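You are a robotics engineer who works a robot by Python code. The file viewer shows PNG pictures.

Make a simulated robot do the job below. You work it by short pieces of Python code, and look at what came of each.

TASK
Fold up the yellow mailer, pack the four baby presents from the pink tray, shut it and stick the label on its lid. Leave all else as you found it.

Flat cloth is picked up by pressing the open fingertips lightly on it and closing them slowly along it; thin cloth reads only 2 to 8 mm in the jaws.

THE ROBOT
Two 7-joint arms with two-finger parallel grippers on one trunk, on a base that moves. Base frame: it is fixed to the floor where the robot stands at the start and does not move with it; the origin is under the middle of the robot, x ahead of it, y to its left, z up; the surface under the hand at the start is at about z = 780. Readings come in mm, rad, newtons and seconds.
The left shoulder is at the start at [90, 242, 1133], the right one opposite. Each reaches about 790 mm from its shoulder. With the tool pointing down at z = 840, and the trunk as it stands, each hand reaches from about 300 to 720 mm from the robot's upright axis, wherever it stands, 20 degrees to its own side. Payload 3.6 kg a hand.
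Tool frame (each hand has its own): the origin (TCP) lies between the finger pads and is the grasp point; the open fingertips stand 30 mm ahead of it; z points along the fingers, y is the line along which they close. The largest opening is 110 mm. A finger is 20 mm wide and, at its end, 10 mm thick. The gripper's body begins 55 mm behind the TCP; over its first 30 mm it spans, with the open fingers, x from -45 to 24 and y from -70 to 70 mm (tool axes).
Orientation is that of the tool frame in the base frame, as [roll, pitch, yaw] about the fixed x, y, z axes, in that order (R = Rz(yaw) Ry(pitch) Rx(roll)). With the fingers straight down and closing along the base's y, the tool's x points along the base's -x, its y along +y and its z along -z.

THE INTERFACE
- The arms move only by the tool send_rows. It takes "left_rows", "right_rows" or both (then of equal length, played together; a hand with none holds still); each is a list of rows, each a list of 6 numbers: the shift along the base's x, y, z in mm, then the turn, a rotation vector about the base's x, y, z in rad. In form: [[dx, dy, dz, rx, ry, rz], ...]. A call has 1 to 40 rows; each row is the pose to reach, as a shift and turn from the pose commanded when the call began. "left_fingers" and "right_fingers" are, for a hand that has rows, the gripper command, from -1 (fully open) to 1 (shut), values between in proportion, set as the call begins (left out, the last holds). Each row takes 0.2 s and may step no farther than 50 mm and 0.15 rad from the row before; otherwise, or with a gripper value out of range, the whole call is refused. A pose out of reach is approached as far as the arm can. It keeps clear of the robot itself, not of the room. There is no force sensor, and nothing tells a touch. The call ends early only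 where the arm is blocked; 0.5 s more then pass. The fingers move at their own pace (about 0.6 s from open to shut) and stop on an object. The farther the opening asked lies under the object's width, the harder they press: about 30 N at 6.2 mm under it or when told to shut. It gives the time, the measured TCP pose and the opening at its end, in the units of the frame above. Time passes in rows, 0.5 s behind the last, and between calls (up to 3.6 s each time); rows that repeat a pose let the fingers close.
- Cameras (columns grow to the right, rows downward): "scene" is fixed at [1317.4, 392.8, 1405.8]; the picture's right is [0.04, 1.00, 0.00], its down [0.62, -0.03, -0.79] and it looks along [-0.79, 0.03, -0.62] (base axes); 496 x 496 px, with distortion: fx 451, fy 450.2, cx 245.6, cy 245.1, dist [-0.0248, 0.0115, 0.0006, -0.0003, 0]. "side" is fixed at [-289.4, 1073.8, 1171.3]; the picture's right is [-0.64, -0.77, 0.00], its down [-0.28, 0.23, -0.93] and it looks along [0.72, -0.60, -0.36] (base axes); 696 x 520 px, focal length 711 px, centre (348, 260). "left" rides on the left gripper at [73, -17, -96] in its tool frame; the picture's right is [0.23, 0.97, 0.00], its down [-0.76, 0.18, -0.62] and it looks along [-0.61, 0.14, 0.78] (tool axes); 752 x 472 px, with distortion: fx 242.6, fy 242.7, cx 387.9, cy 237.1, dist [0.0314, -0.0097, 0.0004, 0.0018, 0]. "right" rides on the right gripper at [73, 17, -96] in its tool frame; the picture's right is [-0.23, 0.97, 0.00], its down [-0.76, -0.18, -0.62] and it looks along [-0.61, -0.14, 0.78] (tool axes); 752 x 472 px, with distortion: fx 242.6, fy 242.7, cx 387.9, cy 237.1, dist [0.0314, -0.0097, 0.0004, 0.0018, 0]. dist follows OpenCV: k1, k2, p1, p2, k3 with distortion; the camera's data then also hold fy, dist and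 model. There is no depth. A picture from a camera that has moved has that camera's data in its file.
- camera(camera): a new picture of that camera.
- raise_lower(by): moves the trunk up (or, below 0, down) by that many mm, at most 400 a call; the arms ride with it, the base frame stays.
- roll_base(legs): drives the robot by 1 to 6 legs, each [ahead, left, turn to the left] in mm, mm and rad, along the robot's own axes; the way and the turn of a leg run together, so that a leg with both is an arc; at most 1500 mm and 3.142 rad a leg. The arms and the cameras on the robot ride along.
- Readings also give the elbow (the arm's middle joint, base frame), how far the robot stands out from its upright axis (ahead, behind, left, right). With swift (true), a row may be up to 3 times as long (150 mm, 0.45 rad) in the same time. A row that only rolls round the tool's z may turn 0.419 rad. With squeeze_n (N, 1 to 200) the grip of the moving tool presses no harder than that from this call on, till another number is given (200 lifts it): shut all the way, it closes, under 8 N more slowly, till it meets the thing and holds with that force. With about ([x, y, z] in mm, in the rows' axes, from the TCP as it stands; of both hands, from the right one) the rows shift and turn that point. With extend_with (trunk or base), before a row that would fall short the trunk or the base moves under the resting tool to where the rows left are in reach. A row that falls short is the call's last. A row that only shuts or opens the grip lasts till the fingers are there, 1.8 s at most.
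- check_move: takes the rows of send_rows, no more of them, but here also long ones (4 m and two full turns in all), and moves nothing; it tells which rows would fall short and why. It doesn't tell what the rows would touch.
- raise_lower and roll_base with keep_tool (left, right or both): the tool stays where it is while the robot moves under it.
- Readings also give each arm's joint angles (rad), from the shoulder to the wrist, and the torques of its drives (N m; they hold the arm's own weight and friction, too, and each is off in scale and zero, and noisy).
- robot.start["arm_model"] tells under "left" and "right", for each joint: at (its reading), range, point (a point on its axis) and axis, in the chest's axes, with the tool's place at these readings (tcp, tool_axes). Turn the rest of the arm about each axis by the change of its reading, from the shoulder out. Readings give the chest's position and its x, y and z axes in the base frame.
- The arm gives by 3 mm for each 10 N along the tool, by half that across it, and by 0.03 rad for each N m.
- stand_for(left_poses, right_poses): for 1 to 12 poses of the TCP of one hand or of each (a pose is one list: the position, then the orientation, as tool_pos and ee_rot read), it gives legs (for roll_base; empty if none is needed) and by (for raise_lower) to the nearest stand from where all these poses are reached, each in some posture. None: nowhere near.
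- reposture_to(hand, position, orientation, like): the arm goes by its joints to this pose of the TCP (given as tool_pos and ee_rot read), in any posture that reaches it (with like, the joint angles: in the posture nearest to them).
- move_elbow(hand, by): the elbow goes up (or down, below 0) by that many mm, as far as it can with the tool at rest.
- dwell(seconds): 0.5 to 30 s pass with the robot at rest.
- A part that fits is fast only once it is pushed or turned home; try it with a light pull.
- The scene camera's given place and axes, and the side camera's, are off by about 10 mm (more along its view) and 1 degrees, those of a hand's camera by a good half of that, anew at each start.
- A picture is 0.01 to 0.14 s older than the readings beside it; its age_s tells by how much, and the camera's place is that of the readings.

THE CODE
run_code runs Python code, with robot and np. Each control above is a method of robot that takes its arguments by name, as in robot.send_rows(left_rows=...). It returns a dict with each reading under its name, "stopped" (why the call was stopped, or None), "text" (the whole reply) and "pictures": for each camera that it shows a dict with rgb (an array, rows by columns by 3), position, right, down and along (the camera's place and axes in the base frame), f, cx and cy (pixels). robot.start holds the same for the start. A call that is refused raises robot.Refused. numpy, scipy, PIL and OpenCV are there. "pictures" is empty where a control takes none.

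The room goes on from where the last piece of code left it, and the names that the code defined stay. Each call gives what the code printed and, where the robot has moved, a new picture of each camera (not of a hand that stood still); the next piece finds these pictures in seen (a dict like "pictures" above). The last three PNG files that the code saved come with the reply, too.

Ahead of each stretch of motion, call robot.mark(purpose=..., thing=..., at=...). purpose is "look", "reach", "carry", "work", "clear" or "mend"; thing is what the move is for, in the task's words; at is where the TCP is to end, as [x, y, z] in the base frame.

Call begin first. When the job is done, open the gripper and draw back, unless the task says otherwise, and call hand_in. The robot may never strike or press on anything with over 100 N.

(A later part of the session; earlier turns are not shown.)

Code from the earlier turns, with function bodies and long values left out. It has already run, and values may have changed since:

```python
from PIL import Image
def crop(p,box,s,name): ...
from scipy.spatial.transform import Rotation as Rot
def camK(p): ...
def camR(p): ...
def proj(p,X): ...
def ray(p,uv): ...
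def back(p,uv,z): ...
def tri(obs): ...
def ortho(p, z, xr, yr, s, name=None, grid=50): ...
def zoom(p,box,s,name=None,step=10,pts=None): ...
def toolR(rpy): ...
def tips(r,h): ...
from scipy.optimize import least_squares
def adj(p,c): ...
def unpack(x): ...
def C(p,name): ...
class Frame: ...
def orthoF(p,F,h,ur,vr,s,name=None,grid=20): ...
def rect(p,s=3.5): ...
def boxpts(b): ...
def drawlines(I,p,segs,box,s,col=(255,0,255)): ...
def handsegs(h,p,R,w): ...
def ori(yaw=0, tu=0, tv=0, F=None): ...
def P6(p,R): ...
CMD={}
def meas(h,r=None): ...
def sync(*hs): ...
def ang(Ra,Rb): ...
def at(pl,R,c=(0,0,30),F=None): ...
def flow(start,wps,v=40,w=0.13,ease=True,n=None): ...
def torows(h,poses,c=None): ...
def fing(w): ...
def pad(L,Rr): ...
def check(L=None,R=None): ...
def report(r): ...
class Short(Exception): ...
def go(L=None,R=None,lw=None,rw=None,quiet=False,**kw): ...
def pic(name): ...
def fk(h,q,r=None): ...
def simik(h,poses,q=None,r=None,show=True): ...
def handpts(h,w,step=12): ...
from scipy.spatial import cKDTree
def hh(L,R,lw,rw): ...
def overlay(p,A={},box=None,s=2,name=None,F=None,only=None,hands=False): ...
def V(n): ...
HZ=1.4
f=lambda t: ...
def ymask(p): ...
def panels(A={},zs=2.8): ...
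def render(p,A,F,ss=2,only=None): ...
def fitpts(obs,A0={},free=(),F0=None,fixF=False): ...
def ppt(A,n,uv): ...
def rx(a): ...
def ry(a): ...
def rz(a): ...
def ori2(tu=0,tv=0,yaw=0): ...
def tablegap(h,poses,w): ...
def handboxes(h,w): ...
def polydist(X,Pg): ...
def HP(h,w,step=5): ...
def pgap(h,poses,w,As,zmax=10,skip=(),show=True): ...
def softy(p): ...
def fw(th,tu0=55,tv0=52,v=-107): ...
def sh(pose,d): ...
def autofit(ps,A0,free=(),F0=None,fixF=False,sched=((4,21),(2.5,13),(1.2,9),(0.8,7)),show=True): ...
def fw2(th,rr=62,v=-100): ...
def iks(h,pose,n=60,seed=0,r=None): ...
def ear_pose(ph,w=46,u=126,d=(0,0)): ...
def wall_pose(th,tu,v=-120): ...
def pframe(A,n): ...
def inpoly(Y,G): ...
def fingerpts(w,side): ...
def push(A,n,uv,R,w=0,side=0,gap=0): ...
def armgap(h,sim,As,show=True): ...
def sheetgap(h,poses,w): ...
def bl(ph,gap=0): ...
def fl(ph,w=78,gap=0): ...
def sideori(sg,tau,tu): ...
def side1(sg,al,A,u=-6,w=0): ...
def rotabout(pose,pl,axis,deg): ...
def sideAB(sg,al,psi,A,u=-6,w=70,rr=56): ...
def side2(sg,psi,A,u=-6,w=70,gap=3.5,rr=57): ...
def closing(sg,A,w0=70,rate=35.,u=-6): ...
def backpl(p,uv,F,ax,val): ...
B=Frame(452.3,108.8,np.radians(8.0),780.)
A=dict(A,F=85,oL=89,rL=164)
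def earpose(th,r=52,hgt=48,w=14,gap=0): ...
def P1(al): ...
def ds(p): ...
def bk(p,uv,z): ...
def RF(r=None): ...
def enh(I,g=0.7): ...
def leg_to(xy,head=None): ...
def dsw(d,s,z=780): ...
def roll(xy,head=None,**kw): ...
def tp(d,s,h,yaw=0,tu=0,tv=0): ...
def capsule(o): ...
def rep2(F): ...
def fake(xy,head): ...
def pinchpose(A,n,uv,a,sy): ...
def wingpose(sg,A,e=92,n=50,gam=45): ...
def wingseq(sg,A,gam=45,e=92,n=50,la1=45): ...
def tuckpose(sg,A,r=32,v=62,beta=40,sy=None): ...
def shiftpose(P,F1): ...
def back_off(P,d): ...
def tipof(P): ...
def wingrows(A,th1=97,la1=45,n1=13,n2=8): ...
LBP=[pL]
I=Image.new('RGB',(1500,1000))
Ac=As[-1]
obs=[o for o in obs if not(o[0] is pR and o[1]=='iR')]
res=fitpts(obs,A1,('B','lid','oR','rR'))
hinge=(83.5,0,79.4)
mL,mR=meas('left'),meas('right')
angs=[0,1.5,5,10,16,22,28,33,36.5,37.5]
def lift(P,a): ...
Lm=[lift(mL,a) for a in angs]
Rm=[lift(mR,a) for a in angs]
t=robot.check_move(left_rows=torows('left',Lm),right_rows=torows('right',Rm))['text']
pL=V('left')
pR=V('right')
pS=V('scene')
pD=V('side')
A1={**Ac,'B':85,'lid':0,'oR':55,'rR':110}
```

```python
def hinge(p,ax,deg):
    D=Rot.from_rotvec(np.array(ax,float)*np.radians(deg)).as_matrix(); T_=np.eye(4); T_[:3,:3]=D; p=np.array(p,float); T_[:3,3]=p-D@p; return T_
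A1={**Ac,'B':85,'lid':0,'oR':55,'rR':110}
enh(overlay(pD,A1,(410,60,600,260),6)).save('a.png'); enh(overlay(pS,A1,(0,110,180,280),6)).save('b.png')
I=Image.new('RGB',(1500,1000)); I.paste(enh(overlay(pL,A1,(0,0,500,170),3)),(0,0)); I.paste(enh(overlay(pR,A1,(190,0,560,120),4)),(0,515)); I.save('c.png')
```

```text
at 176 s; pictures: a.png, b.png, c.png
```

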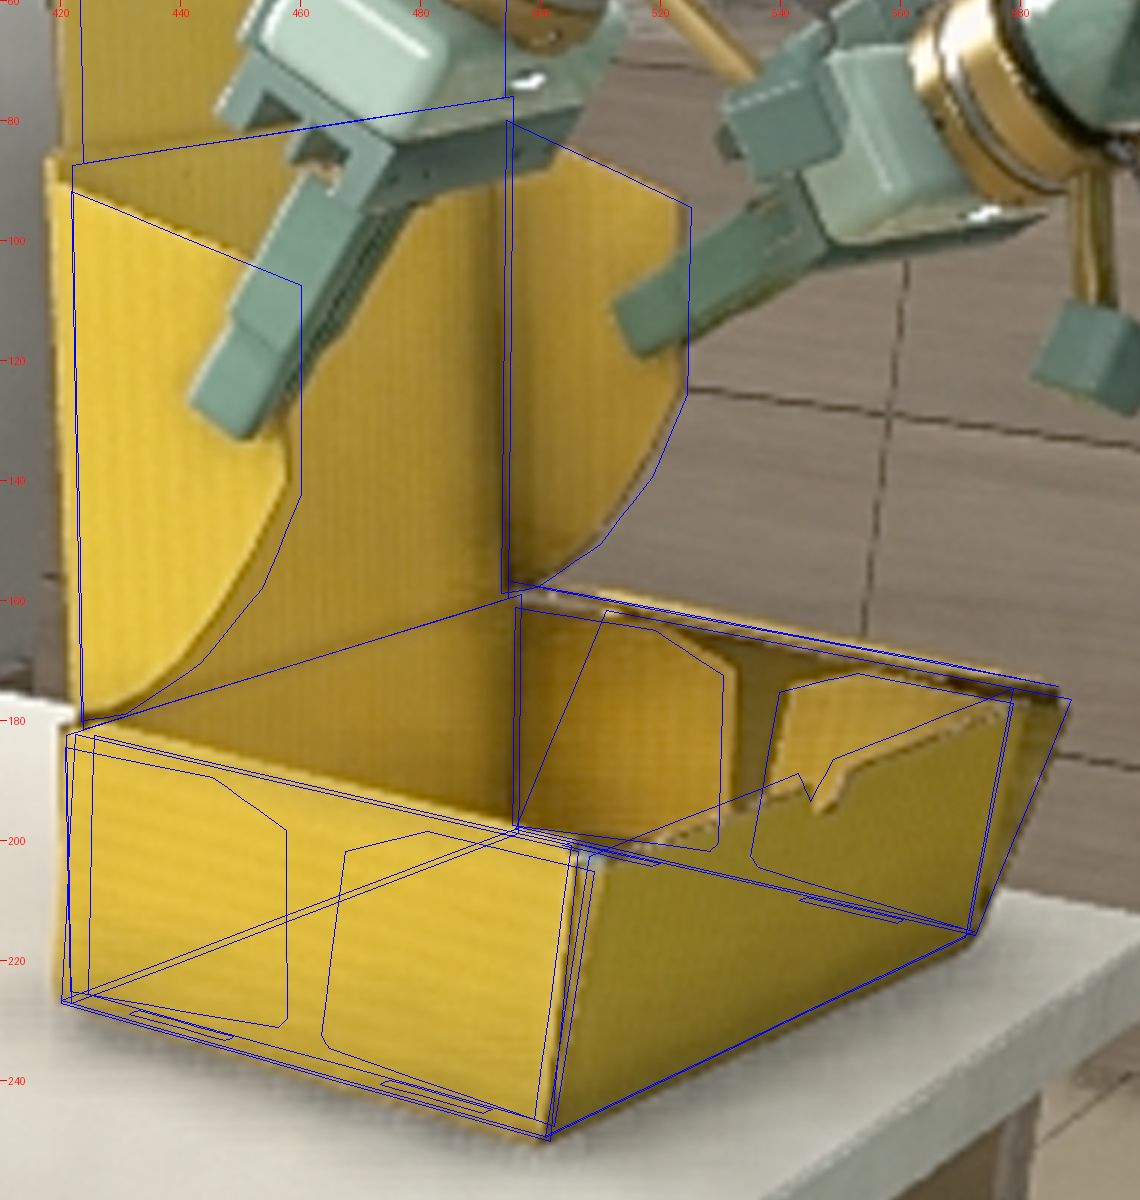

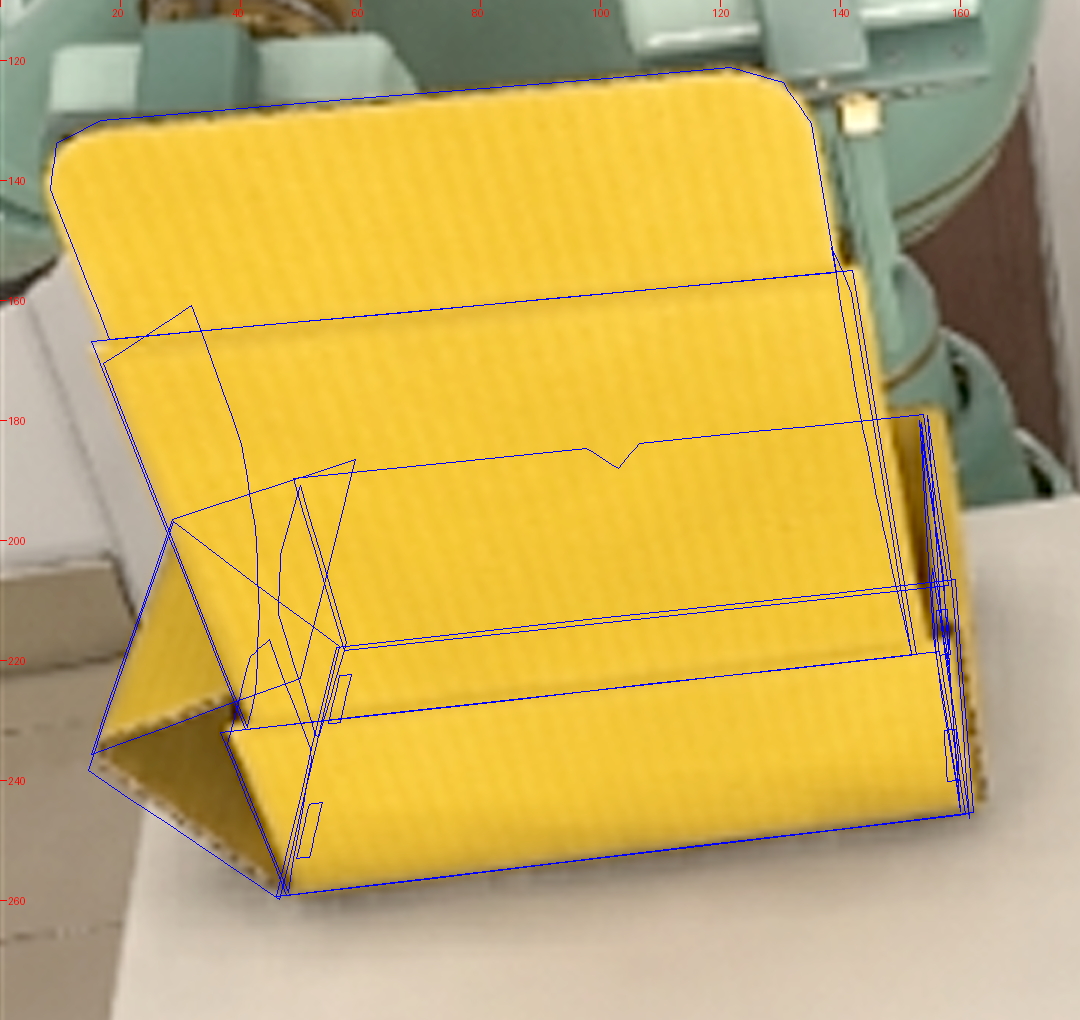

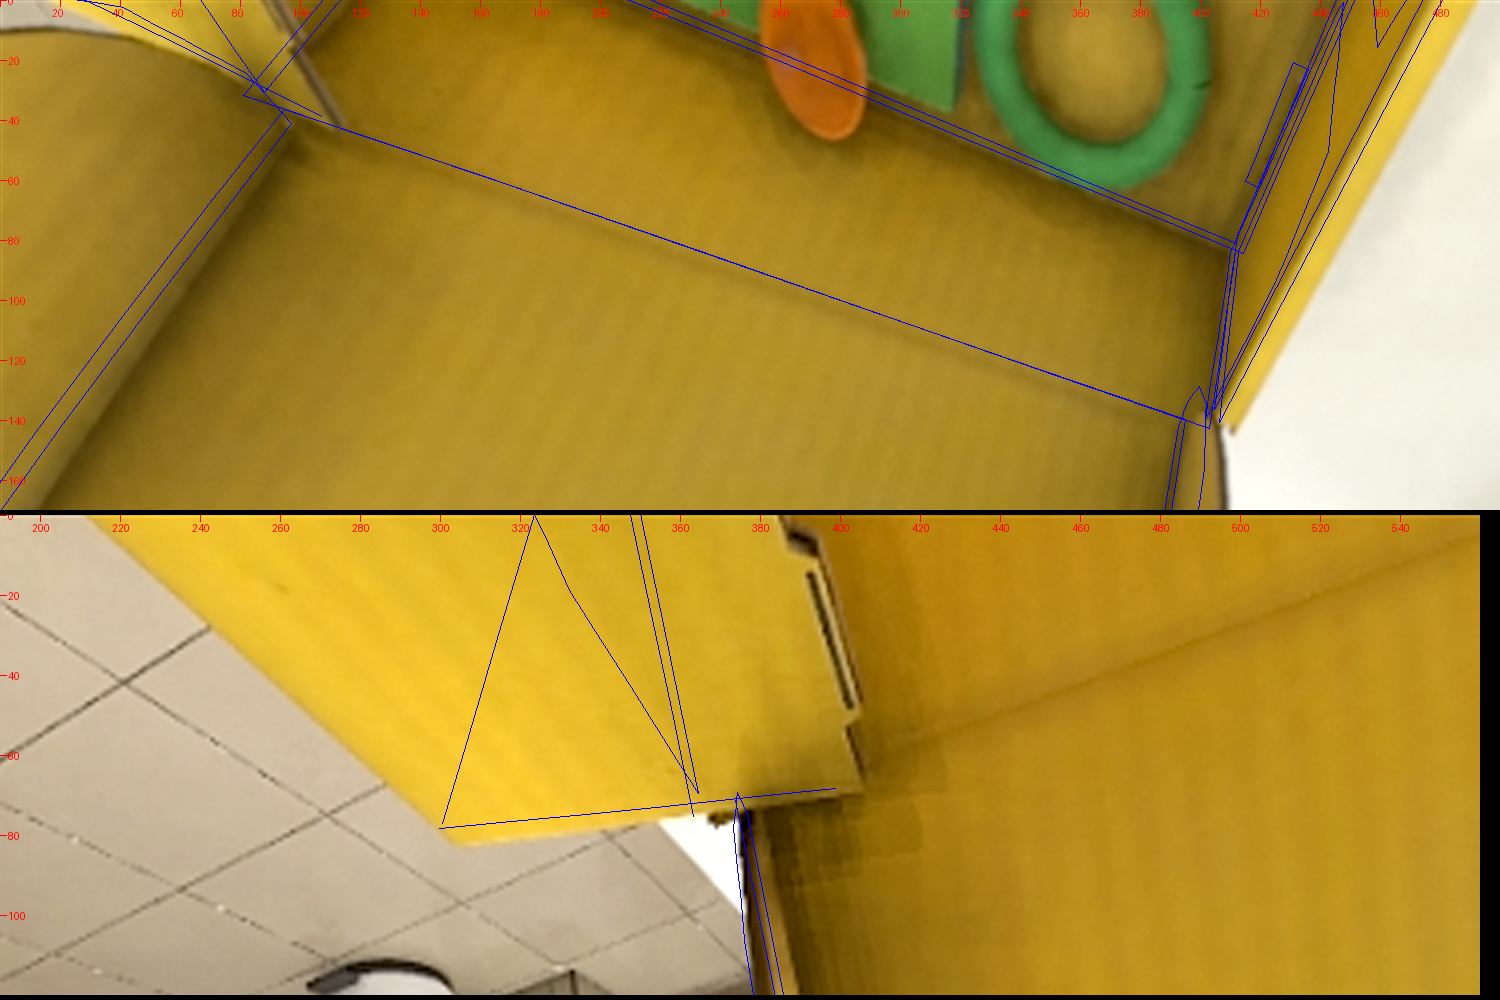

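```python
obs=[(pD,'oL',(-80,123),(500.5,250.7)),(pD,'oL',(80,123),(419,226)),(pD,'F',(-79,-120),(571.5,217.5)),(pS,'B',(79,-120),(48,259.3)),(pS,'B',(79,120),(162.5,243.7)),
(pS,'lid',(312,-112),(15,167.3)),(pS,'lid',(312,112),(143,153.7)),(pD,'lid',(312,112),(418.5,86)),(pR,'iR',(73,-283.5),(405.5,68.5)),(pR,'iR',(76,-208),(304.5,82)),(pL,'iR',(73,-283.5),(115,42)),(pS,'oR',(80,-202),(16,236)),(pD,'F',(-157,120),(511,204)),(pL,'oL',(80,202),(411,144))]
def fit6(obs,A0,free):
    def un(x):
        A_=dict(A0); A_.update(dict(zip(free,x[6:]))); return B.R@Rot.from_rotvec(x[3:6]).as_matrix(),B.w(x[:3]),A_
    def rs(x):
        R,o,A_=un(x); return np.concatenate([proj(p,R@ppt(A_,n,uv)+o)[0]-px for p,n,uv,px in obs])
    s=least_squares(rs,np.r_[np.zeros(6),[A0[k] for k in free]],x_scale='jac'); R,o,A_=un(s.x)
    print('shift',s.x[:3].round(1),'rot',np.degrees(s.x[3:6]).round(2),{k:round(float(A_[k]),1) for k in free},'res',s.fun.round(1)); return R,o,A_
R_,o_,A2=fit6(obs,A1,('B','lid','oR','rR','F'))
for nm,uv,h in[('book LR',(317,36.5),16.5),('book rear edge',(232,3),16.5),('book left edge',(320,2),16.5),('ring left',(403,20),10),('ring right',(325,10),10),('spoon end',(278,46),26)]:
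    print(nm,(R_.T@(bk(pL,uv,780+h)-o_)).round(1))
```

```text
shift [0.9 2.7 1.7] rot [ 0.14 -1.25  0.3 ] {'B': 82.9, 'lid': -0.4, 'oR': 55.9, 'rR': 110.9, 'F': 83.1} res [ 0.3 -0.3  0.2 -0.4 -2.  -1.1  0.8 -0.9 -0.4  0.6  0.7 -0.3  0.4  0.9  0.2 -0.7  0.4 -0.9  1.3 -0.3 -1.3 -0.1  0.2  0.8 -0.  -0.  -1.1 -0.3]
book LR [63.8 22.8 13.4]
book rear edge [ 65.2 -44.2  13.5]
book left edge [39.1 24.1 13.9]
ring left [29.7 88.9  7.5]
ring right [46.  27.   7.3]
spoon end [78.4 -7.8 22.6]
at 176 s; pictures: none, as the robot has not moved
```

```python
o=B.w((0.9,2.7,0)); B=Frame(o[0],o[1],B.a+np.radians(0.3),780)
A.update(B=83,lid=0,oR=56,rR=111,F=83,wL=97,wR=55,tuck=0,FR=88,BR=84)
Ld=sh(CMD['left'],(0,0,-3.5)); Rd=sh(CMD['right'],(0,0,-3))
Rn=ori(tu=12,tv=-19)
hov=at((-8,-62,100),ori(tu=14,tv=-12)); N0=at((10,-88.5,8),Rn); N1=at((10,-81,8),Rn)
Ra=[Rd,back_off(Rd,6)]+flow(back_off(Rd,6),[back_off(Rd,42),at((-22,-78,135),ori(tu=35,tv=-6)),hov],v=40,w=0.14)
Rb=flow(hov,[at((6,-72,55),Rn),N0],v=36)+[N1]
print(len(Ra),len(Rb)); hh([Ld],Ra+Rb,3,16); pgap('right',Ra,16,{**A,'wR':97},zmax=40); pgap('right',Rb,0,{**A,'wR':97},zmax=40,skip=('base',))
sr=simik('right',Ra+Rb); armgap('right',sr,A); sl=simik('left',[Ld],show=False); print('arm-arm',[int(cKDTree(capsule(sl[0])).query(capsule(b))[0].min()) for b in sr])
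L3,R3=pad([Ld],Ra+Rb); print(robot.check_move(left_rows=torows('left',L3),right_rows=torows('right',R3))['text'])
```

```text
10 5
hand gap [82 82 82 81 79 69 59 50 35 25 15  3  5 11  6]
panel gap wR:5 wR:5 wR:15 wR:29 wR:37 wR:41 iR:32 iR:22 iR:17 iR:15
panel gap iR:16 iR:14 iR:15 iR:2 iR:4
right maxerr 24.6 0.047 margin [1.84 0.   1.85 0.32 1.87 0.   1.42] qend [ 0.86 -0.09 -0.62  1.37  0.95 -2.57  1.51]
arm gap wR:115 wR:121 wR:146 F:148 F:142 F:136 F:130 F:128 wR:117 wR:94 lid:95 lid:81 iR:60 iR:40 iR:45
arm-arm [204, 204, 207, 207, 203, 193, 172, 150, 136, 134, 112, 115, 137, 155, 150]
every row is in reach
at 176 s; pictures: scene, side
```

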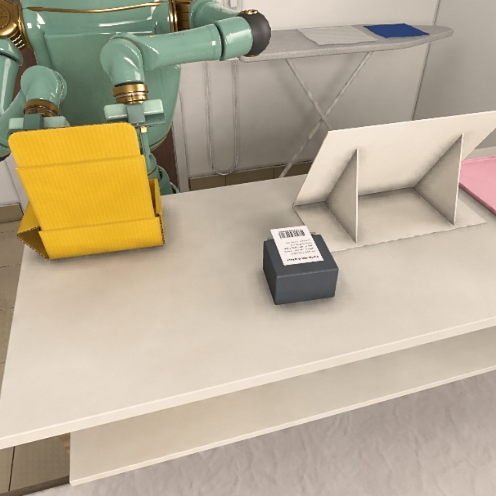

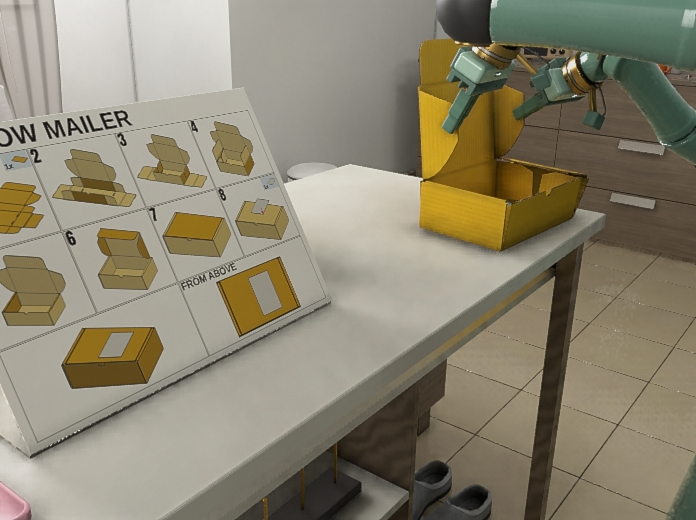

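```python
def wingturn(P,sg,A,deg):
    n='wL' if sg>0 else 'wR'; M,_=pframe(A,n); p0=np.r_[230,sg*112,1]@M
    return rotabout(P,p0,M[0]*sg,deg)
print(tipof(wingturn(Ld,1,A,-40)))
Rn=ori(tu=9,tv=-18); N0=at((10,-88.5,8),Rn); N1=at((10,-80.5,8),Rn)
Ra=[Rd,back_off(Rd,6)]+flow(back_off(Rd,6),[back_off(Rd,42),at((-22,-78,135),ori(tu=35,tv=-6)),hov],v=40,w=0.14)
La=[Ld,Ld]+[wingturn(Ld,1,A,-40*(x-0.3*np.sin(2*np.pi*x)/(2*np.pi))) for x in np.arange(1,8)/7]
Rb=flow(hov,[at((6,-72,55),Rn),N0],v=36)+[N1]
g=hh(La,Ra+Rb,3,16); pgap('right',Rb,0,{**A,'wR':97},zmax=40,skip=('base',))
L3,R3=pad(La,Ra+Rb); t=robot.check_move(left_rows=torows('left',L3),right_rows=torows('right',R3))['text']; print(t)
if g>30 and 'every row' in t:
    robot.mark(purpose='mend',thing="board book: move it out of the right inner wall's way",at=hov[0].round().tolist())
    go(L=La,R=Ra,rw=16); A['wL']=57
```

```text
[ 52.272 141.705 167.865]
hand gap [ 82  82  91 102 111 116 119 115 111 102  94  76  77  86  78]
panel gap iR:16 wR:14 iR:14 iR:3 iR:5
every row is in reach
left tip [ 51.8 143.2 170.4] err [-0.6  1.6  2.4] [-0.008 -0.003  0.007] w 2.2 elbow [189.7, 524.5, 1108.0] q [1.639, 0.717, -1.377, 1.733, 1.756, -1.422, 0.897] tq [16.07, -0.1, 7.8, 0.39, -0.22, 0.44, 0.05]
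right tip [ -8.6 -60.6 100.4] err [-0.6  1.4  0.4] [-0.     0.002  0.002] w 15.6 elbow [320.6, -192.8, 1058.5] q [1.491, 0.284, -1.365, 1.623, 1.847, -2.297, 2.019] tq [14.89, -1.07, 7.4, 1.15, -0.32, -0.55, 0.11]
t 179.9 stopped None chest [-30.6, 70.2, 1139.1]
at 180 s; pictures: scene, right, left, side
```

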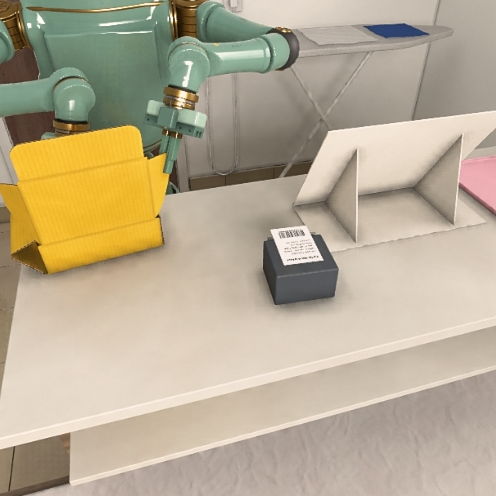

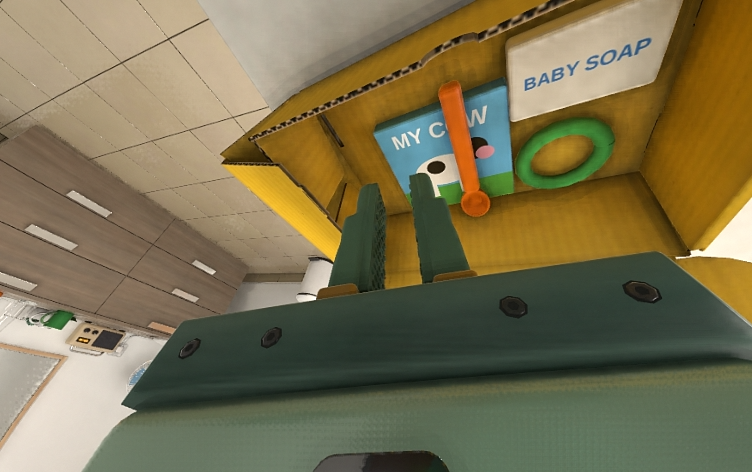

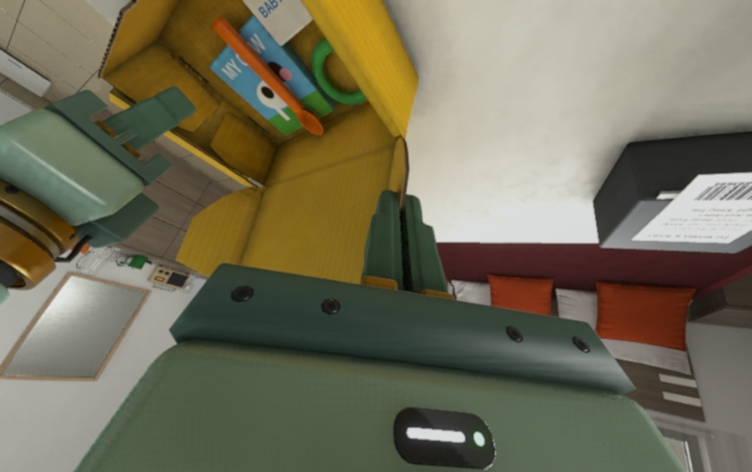

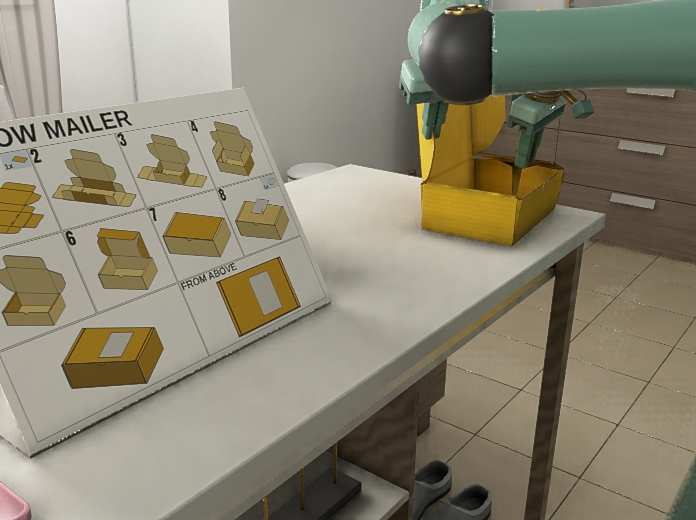

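```python
pL=V('left'); pR=V('right'); pS=V('scene'); pD=V('side'); LBP.append(pL)
obs=[(pD,'oL',(-80,123),(513,245)),(pD,'oL',(80,123),(422,230)),(pS,'B',(79,-120),(47,275)),(pS,'B',(79,120),(163,246)),(pR,'B',(79,120),(640,172)),(pR,'F',(-157,-120),(249,139)),(pR,'B',(157,120),(689,256)),(pS,'lid',(312,112),(145,157)),(pS,'lid',(312,-112),(19,180)),(pS,'oR',(80,-202),(11,256)),(pL,'oL',(80,123),(417,82)),(pL,'F',(-157,-120),(101,76))]
F1,A2=fitpts(obs,{**A,'wR':50,'wL':70},('B','lid','oR','F'))
overlay(pR,A2,(200,0,752,300),2.5,'a.png',F=F1); overlay(pS,A2,(0,110,180,290),5,'b.png',F=F1); overlay(pL,A2,(80,0,440,300),3.3,'c.png',F=F1)
```

```text
frame [478.1 101.8 780. ] 19.41 {'B': np.float64(85.6), 'lid': np.float64(-2.7), 'oR': np.float64(51.5), 'F': np.float64(82.7)} res [-3.   0.4 -2.3 -2.2  1.1 -1.8 -1.  -0.6  1.2 -0.5  0.2  3.2 -1.4 -1.6  1.4 -0.7 -2.2  0.3  0.7  0.7  1.2 -1.5 -4.1  0.3]
at 180 s; pictures: a.png, b.png, c.png
```

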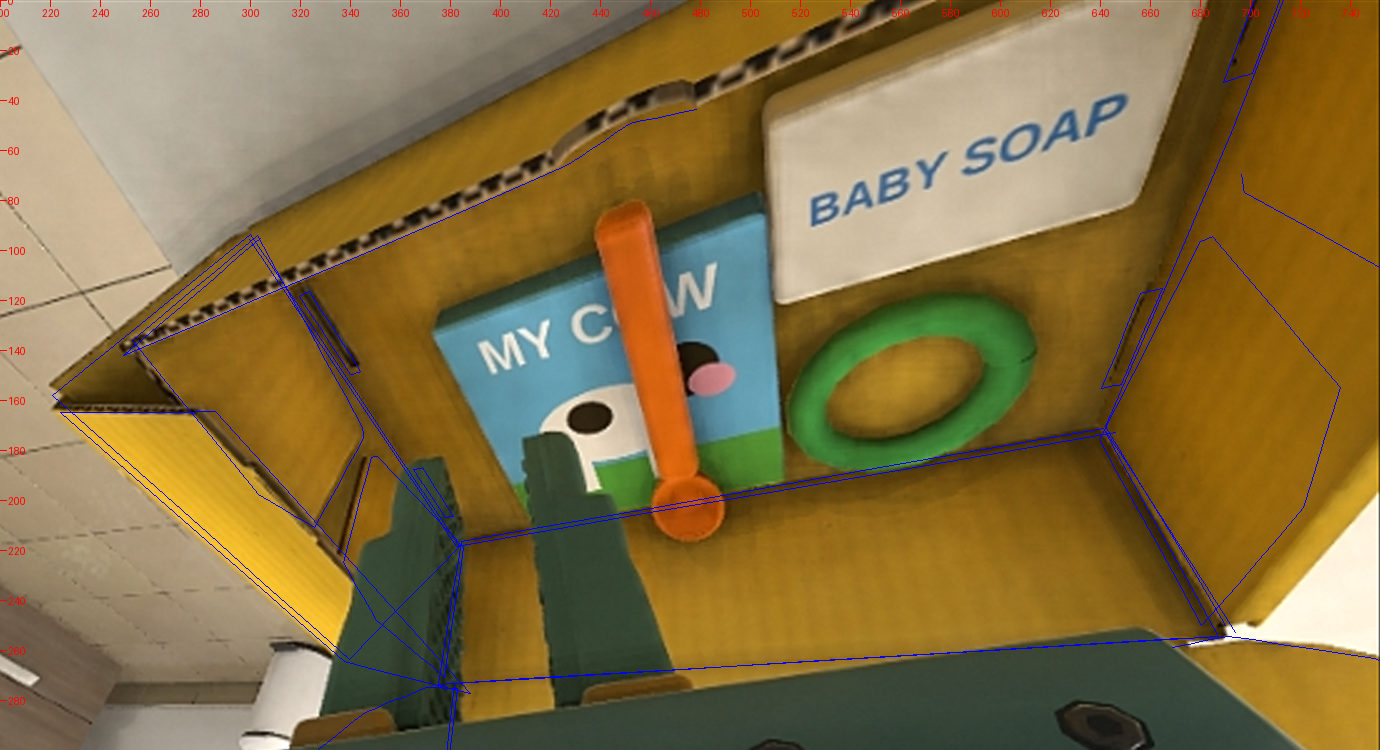

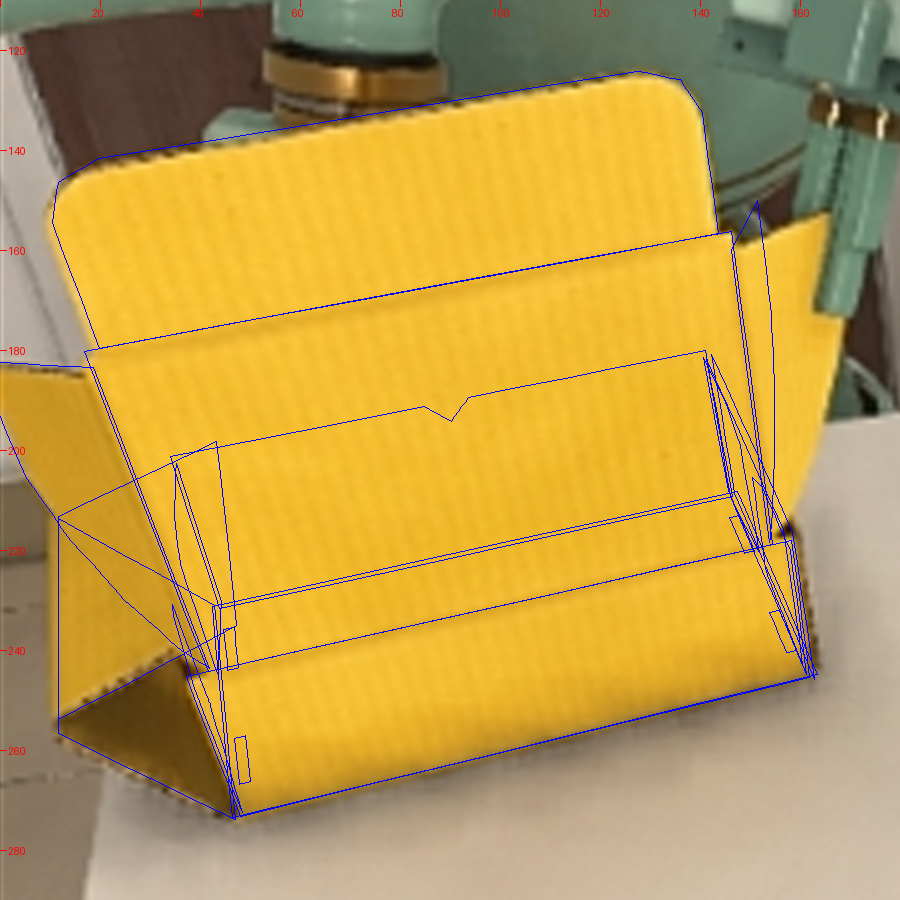

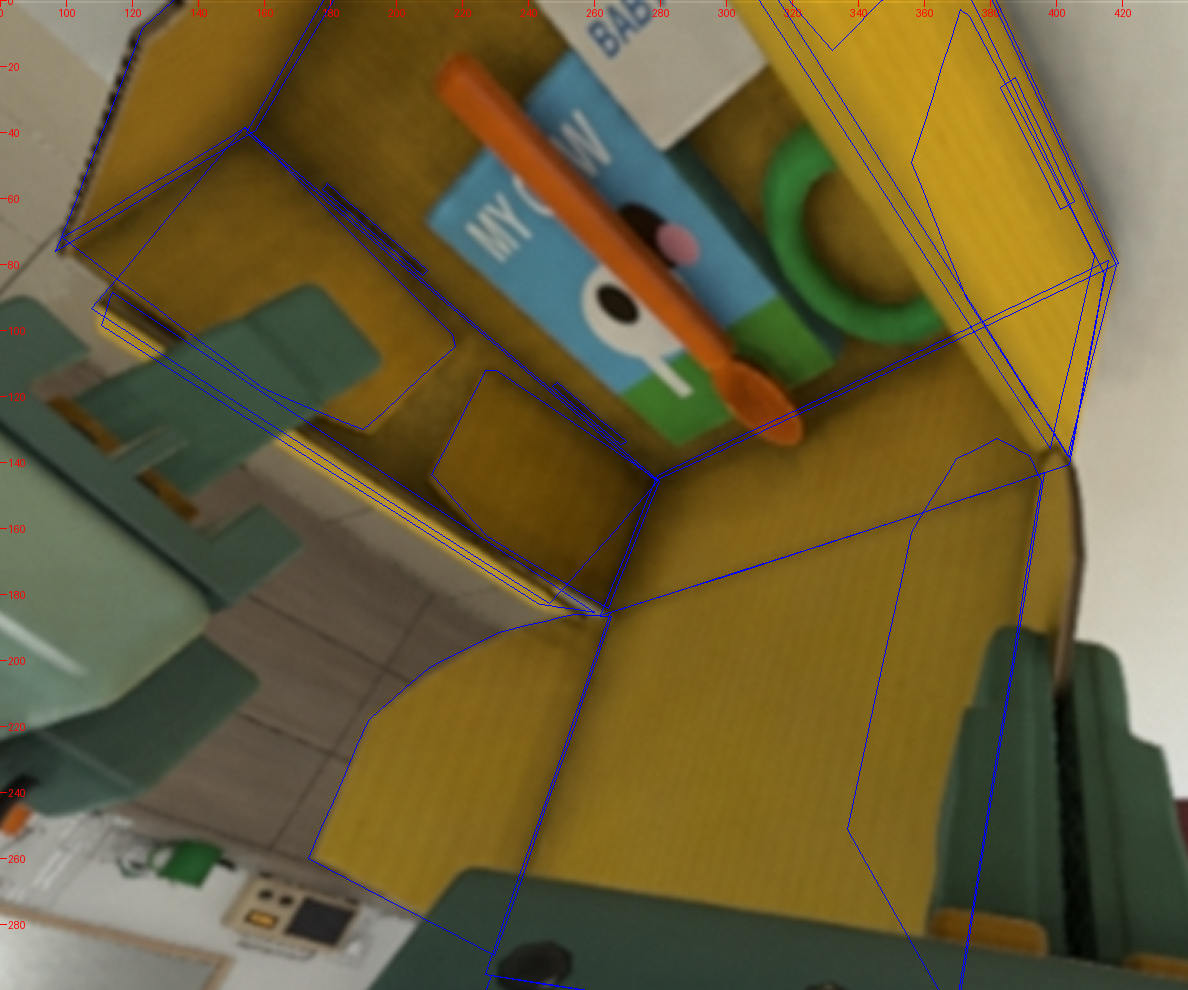

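```python
B=F1; A.update(B=85,lid=-2.3,oR=51,rR=107,F=82.5,wR=50,wL=45.5,FR=89,BR=81)
for nm,a,b in[('book FR',(374.5,132.5),(208.5,66)),('book RL',(513,191),(333,109)),('soap RR',(511,120.5),(282,45.5)),('spoon bowl',(475,203),(310,122))]:
    X,e=tri([(pR,a),(pL,b)]); print(nm,B.l(X).round(1),e)
I=Image.new('RGB',(1500,760)); I.paste(orthoF(pR,B,16,(-90,90),(-130,130),4,grid=10),(0,0)); I.save('a.png')
overlay(pR,A,(200,80,420,300),5,'b.png')
print(tipof(meas('right')),tipof(meas('left')))
```

```text
book FR [-36.7 -73.3  16.6] [0.9, 0.9]
book RL [59.9 24.  15.6] [0.9, 0.9]
soap RR [-10.8  24.9  15.3] [1.3, 1.3]
spoon bowl [57.2 -9.3 24.8] [0.9, 0.9]
[-40.754 -40.199 100.414] [ 57.789 148.153 170.382]
at 180 s; pictures: a.png, b.png
```

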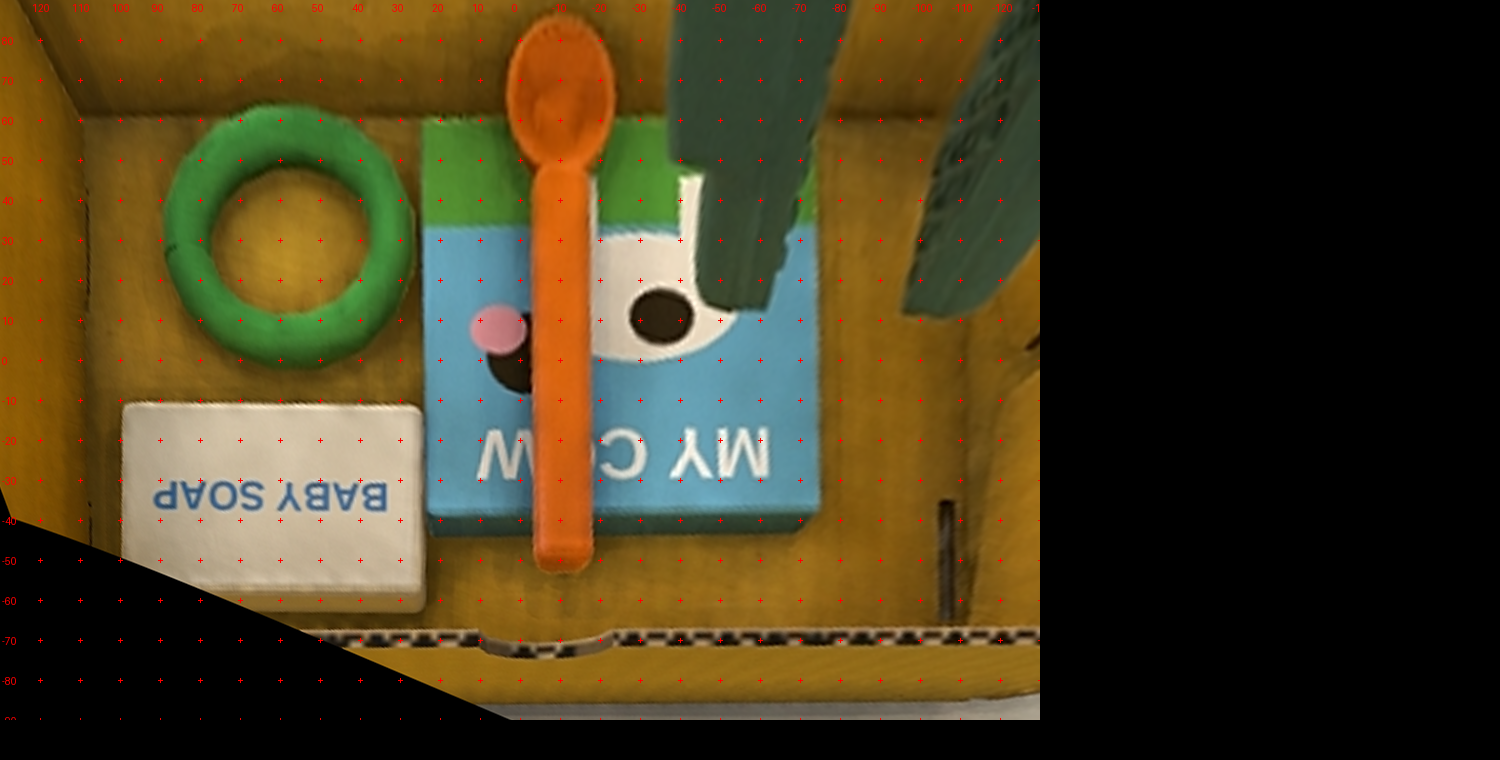

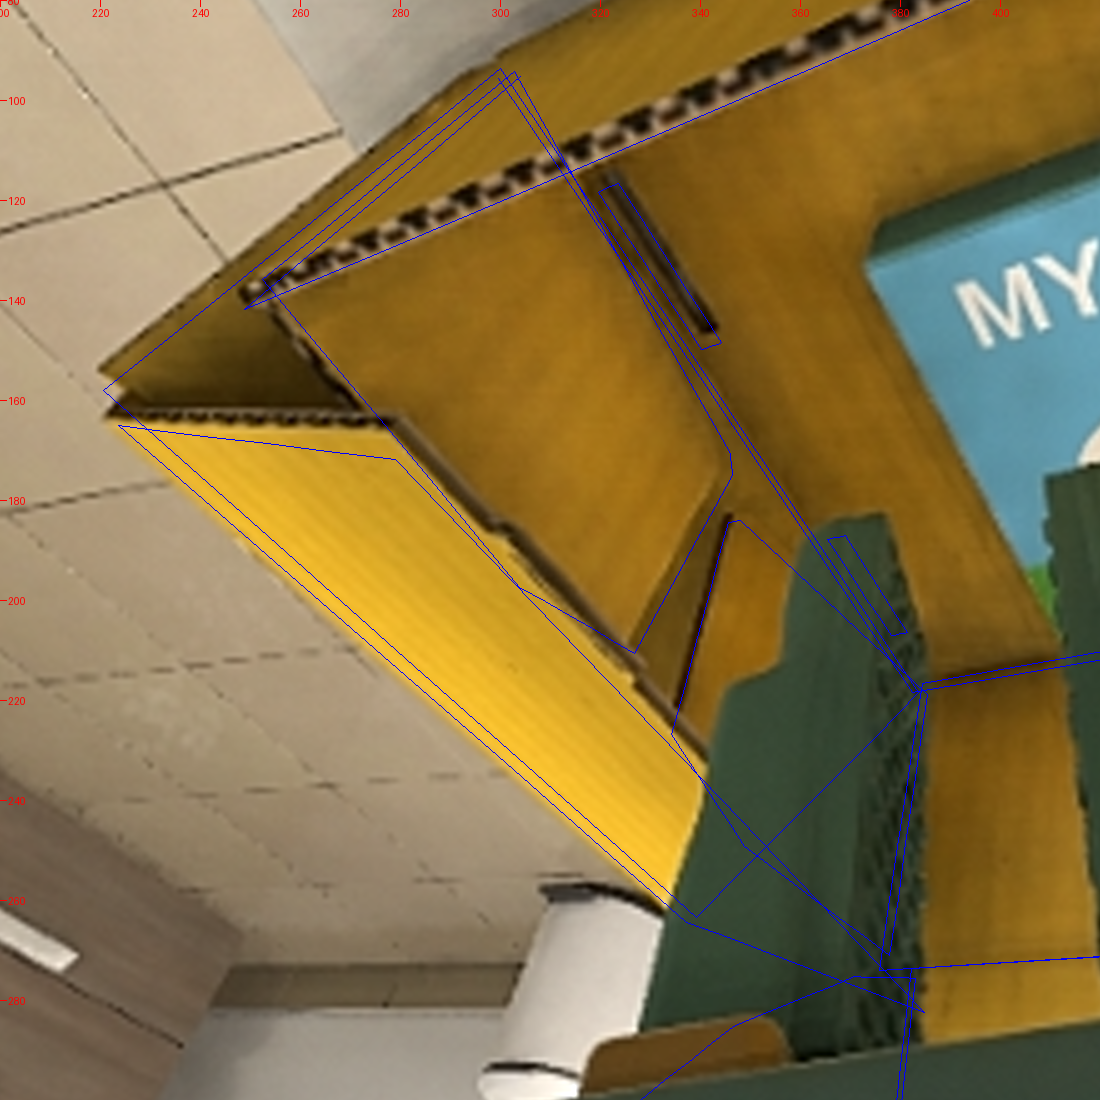

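```python
Rn=ori(tu=9,tv=-15); N0=at((8,-89.5,8),Rn); N1=at((8,-81.3,8),Rn)
Rb=flow(CMD['right'],[back_off(N0,62),back_off(N0,25),N0],v=36)+[at((8,-85,8),Rn),N1]
g=hh(None,Rb,3,3); pgap('right',Rb,0,A,zmax=40,skip=('base',))
t=robot.check_move(right_rows=torows('right',Rb))['text']; print(t)
if g>30 and 'every row' in t:
    robot.mark(purpose='mend',thing="board book: push it clear of the right inner wall",at=N1[0].round().tolist())
    go(R=Rb,rw=0)
```

```text
hand gap [106 108 108 109 113 109 105]
panel gap iR:35 iR:25 iR:18 iR:15 iR:-1 iR:0 iR:-1
every row is in reach
left tip [ 57.6 148.5 170.5] err [-0.5  2.   2.5] [-0.005 -0.003  0.003] w 2.2 elbow [189.7, 524.5, 1108.0] q [1.639, 0.717, -1.377, 1.735, 1.754, -1.424, 0.895] tq [16.02, -0.57, 7.66, 0.32, -0.18, 0.31, 0.0]
right tip [  7.7 -81.7   8.2] err [-0.4 -0.3  0.2] [-0.006 -0.003  0.   ] w 0.0 elbow [303.4, -172.6, 1003.8] q [1.309, 0.215, -1.285, 1.251, 1.466, -2.026, 1.389] tq [15.22, -1.82, 6.39, 2.44, -0.21, -0.17, 0.04]
t 181.9 stopped None chest [-30.7, 70.1, 1139.1]
at 182 s; pictures: scene, right, side
```

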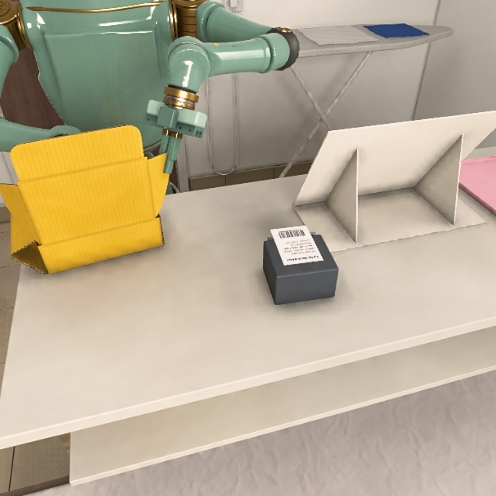

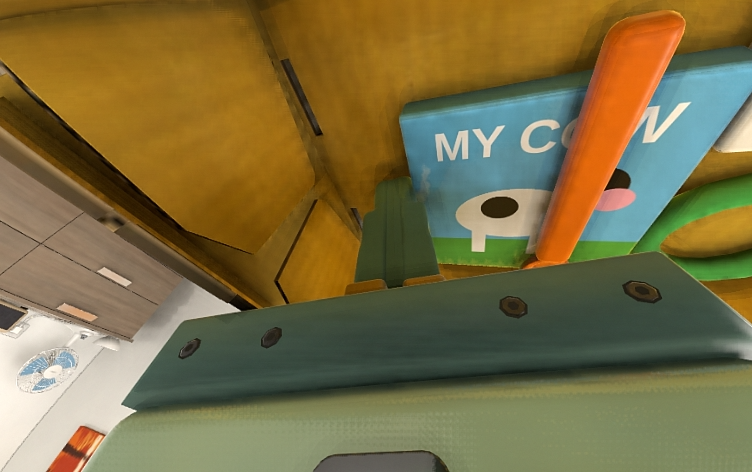

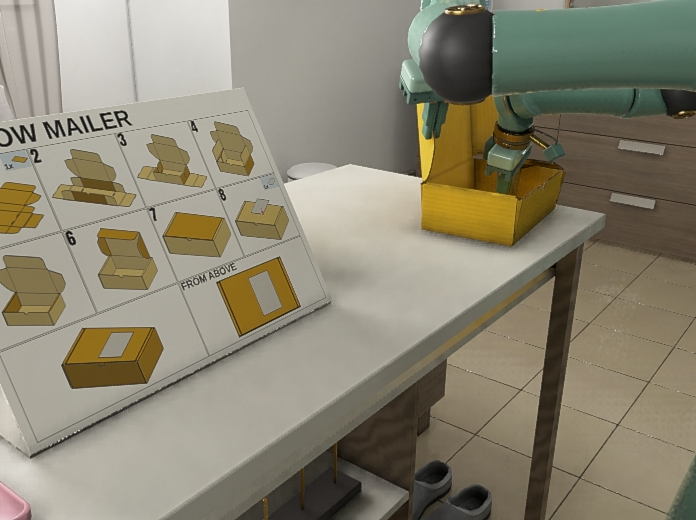

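```python
pR=V('right'); pL=pic('left')
orthoF(pR,B,15.5,(-70,70),(-130,40),5,'a.png',grid=10); overlay(pL,A,(80,0,440,300),3.3,'b.png')
def roof(al,ps,tau,w=70,go_=1.0,u=-8,tu=4,r0=57):
    A2={**A,'oR':al,'rR':ps}; R=sideori(-1,tau,tu); Pn=panels(A2,HZ)
    P0=push(A2,'iR',(u,-(208+r0)),R,w=w,side=1); M,nn=pframe(A2,'iR'); d=M[1]*-1
    def gap(s):
        P=push(A2,'iR',(u,-(208+r0+s)),R,w=w,side=1); X=B.l(fingerpts(w,-1)@R.T+P[0]); Mo,no=pframe(A2,'oR')
        Y=(X-Mo[2])@Mo[:2].T; ins=Y[:,1]>-204; dd=-((X-Mo[2])@no)
        return (dd[ins].min()-HZ if ins.any() else 99),P,(Y[ins,1].max() if ins.any() else 0)
    best=min((abs(gap(s)[0]-go_),s) for s in np.arange(-35,15,0.5))[1]; g,P,low=gap(best)
    return P,round(r0+best,1),round(g,1),round(low,1)
for al,ps in[(51,108),(60,108),(70,106),(80,103),(88,102)]:
    for tau in(15,25,35,45):
        P,r_,g,low=roof(al,ps,tau); print(al,ps,tau,tipof(P).round(),'r',r_,'gap',g,'outer tip at',low)
```

```text
51 108 15 [  -8. -189.   69.] r 22.0 gap 99 outer tip at 0
51 108 25 [  -8. -144.   79.] r 68.0 gap 0.3 outer tip at -204.0
51 108 35 [  -8. -141.   73.] r 68.0 gap 1.2 outer tip at -191.9
51 108 45 [  -8. -136.   69.] r 68.5 gap 1.0 outer tip at -178.7
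60 108 15 [  -8. -177.   72.] r 22.0 gap 99 outer tip at 0
60 108 25 [  -8. -130.   76.] r 68.0 gap 1.0 outer tip at -193.1
60 108 35 [  -8. -126.   71.] r 68.5 gap 1.2 outer tip at -180.1
60 108 45 [  -8. -124.   65.] r 66.0 gap 1.0 outer tip at -167.3
70 106 15 [  -8. -117.   78.] r 67.5 gap 1.2 outer tip at -195.5
70 106 25 [  -8. -115.   72.] r 68.0 gap 1.2 outer tip at -182.5
70 106 35 [  -8. -114.   67.] r 65.5 gap 1.0 outer tip at -169.6
70 106 45 [  -8. -114.   62.] r 60.5 gap 1.2 outer tip at -158.0
80 103 15 [  -8. -103.   73.] r 67.5 gap 1.1 outer tip at -186.0
80 103 25 [  -8. -103.   68.] r 65.0 gap 1.0 outer tip at -173.1
80 103 35 [  -8. -105.   63.] r 60.0 gap 1.2 outer tip at -161.3
80 103 45 [  -8. -107.   58.] r 53.5 gap 0.9 outer tip at -150.8
88 102 15 [ -8. -94.  66.] r 65.5 gap 1.1 outer tip at -176.7
88 102 25 [ -8. -95.  61.] r 61.5 gap 0.8 outer tip at -164.5
88 102 35 [ -8. -98.  57.] r 55.0 gap 0.9 outer tip at -153.7
88 102 45 [  -8. -102.   54.] r 46.5 gap 1.1 outer tip at -144.5
at 182 s; pictures: a.png, b.png
```

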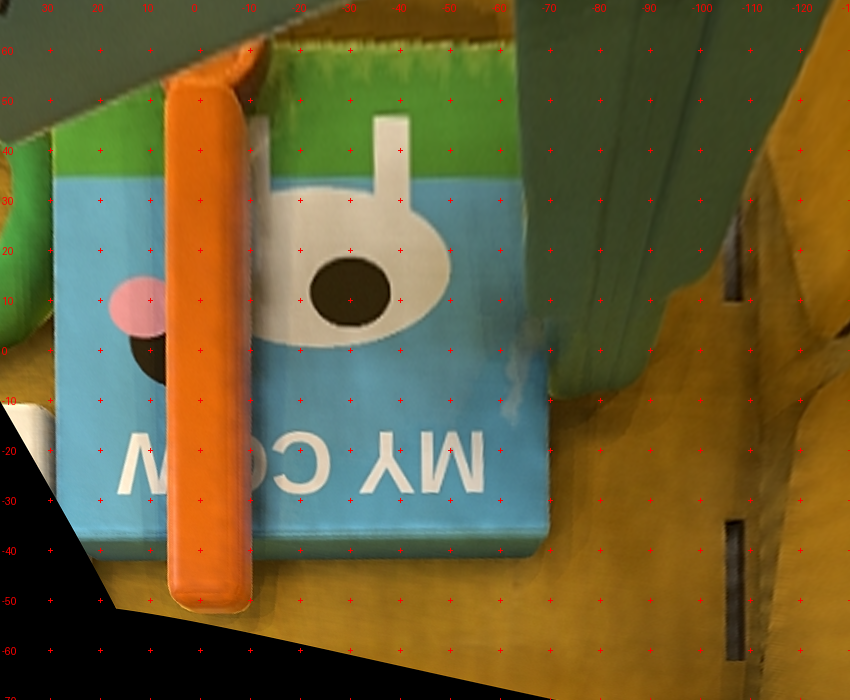

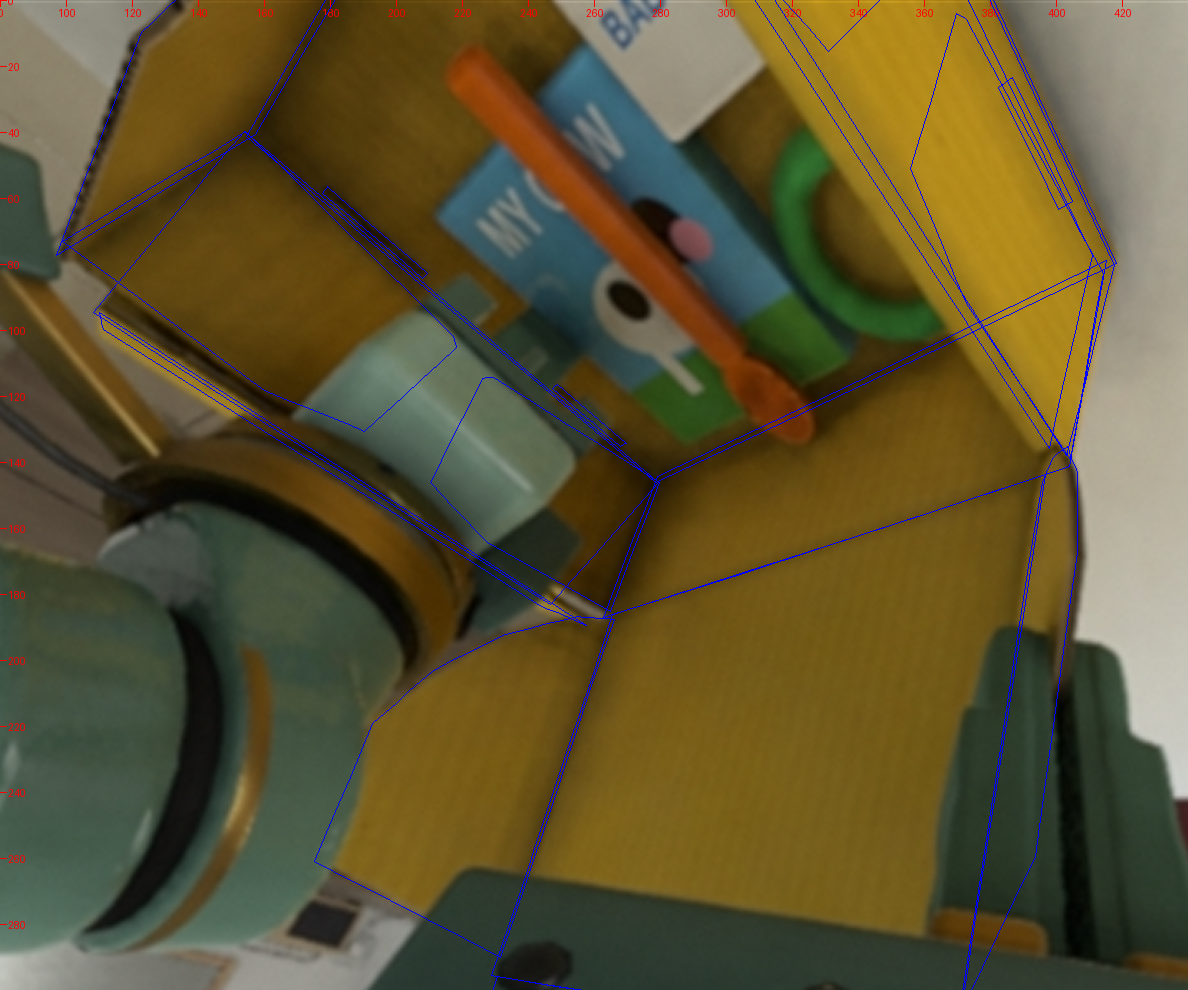

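```python
st=[(51,108,35),(60,108,31),(70,106,25),(80,103,19),(89,102,13)]
Wf=[roof(al,ps,tau,w=62,u=np.interp(al,[51,89],[-14,-8]),tu=np.interp(al,[51,89],[9,3])) for al,ps,tau in st]; print([w[1:] for w in Wf]); Wf=[w[0] for w in Wf]
hov=back_off(sh(Wf[0],(0,-4,4)),40); print(tipof(hov),[tipof(w).round().tolist() for w in Wf])
Ra=flow(CMD['right'],[back_off(sh(N1,(0,-3,0)),35),at((-10,-66,90),ori(tu=10,tv=-6)),at((-18,-100,122),ori(tu=10,tv=14)),hov],v=42,w=0.14)
Rb=[back_off(sh(Wf[0],(0,-4,4)),36),back_off(sh(Wf[0],(0,-4,3)),20),back_off(sh(Wf[0],(0,-3,2)),6)]+flow(back_off(sh(Wf[0],(0,-3,2)),6),Wf,v=11,w=0.08)
print(len(Ra),len(Rb)); pgap('right',Ra,0,A,zmax=40,skip=('base',)); pgap('right',Rb,62,A,zmax=40,skip=('iR','oR','FR','BR')); pgap('right',Rb[:3],62,A,zmax=40)
g=hh(None,Ra+Rb,3,62); sr=simik('right',Ra+Rb); armgap('right',sr,A)
t=robot.check_move(right_rows=torows('right',Ra+Rb))['text']; print(t)
```

```text
[(np.float64(59.5), np.float64(1.2), np.float64(-193.9)), (np.float64(60.5), np.float64(1.0), np.float64(-188.0)), (np.float64(59.5), np.float64(1.2), np.float64(-185.5)), (np.float64(58.5), np.float64(1.2), np.float64(-183.9)), (np.float64(58.0), np.float64(0.9), np.float64(-181.3))]
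[ -20.257 -172.312  109.757] [[-14.0, -146.0, 73.0], [-13.0, -132.0, 74.0], [-11.0, -119.0, 74.0], [-9.0, -107.0, 73.0], [-8.0, -96.0, 69.0]]
9 11
panel gap iR:22 iR:21 iR:24 iR:20 iR:19 iR:24 iR:30 iR:33 iR:33
panel gap wR:55 wR:53 wR:43 wR:39 wR:32 wR:23 wR:18 wR:15 wR:13 wR:17 wR:22
panel gap iR:29 iR:14 oR:3
hand gap [102 118 130 149 183 215 241 262 283 281 274 268 266 260 251 241 231 219 208 199]
right maxerr 0.2 0.0 margin [1.57 0.62 1.29 0.97 0.73 0.7  1.47] qend [ 1.29  0.4  -0.98  1.31  1.88 -2.01  1.19]
arm gap iR:64 lid:82 wR:95 wR:84 wR:73 wR:68 wR:72 wR:83 wR:99 wR:96 wR:86 wR:77 wR:73 wR:65 wR:54 wR:40 wR:30 wR:24 wR:22 wR:23
every row is in reach
at 182 s; pictures: scene, side
```

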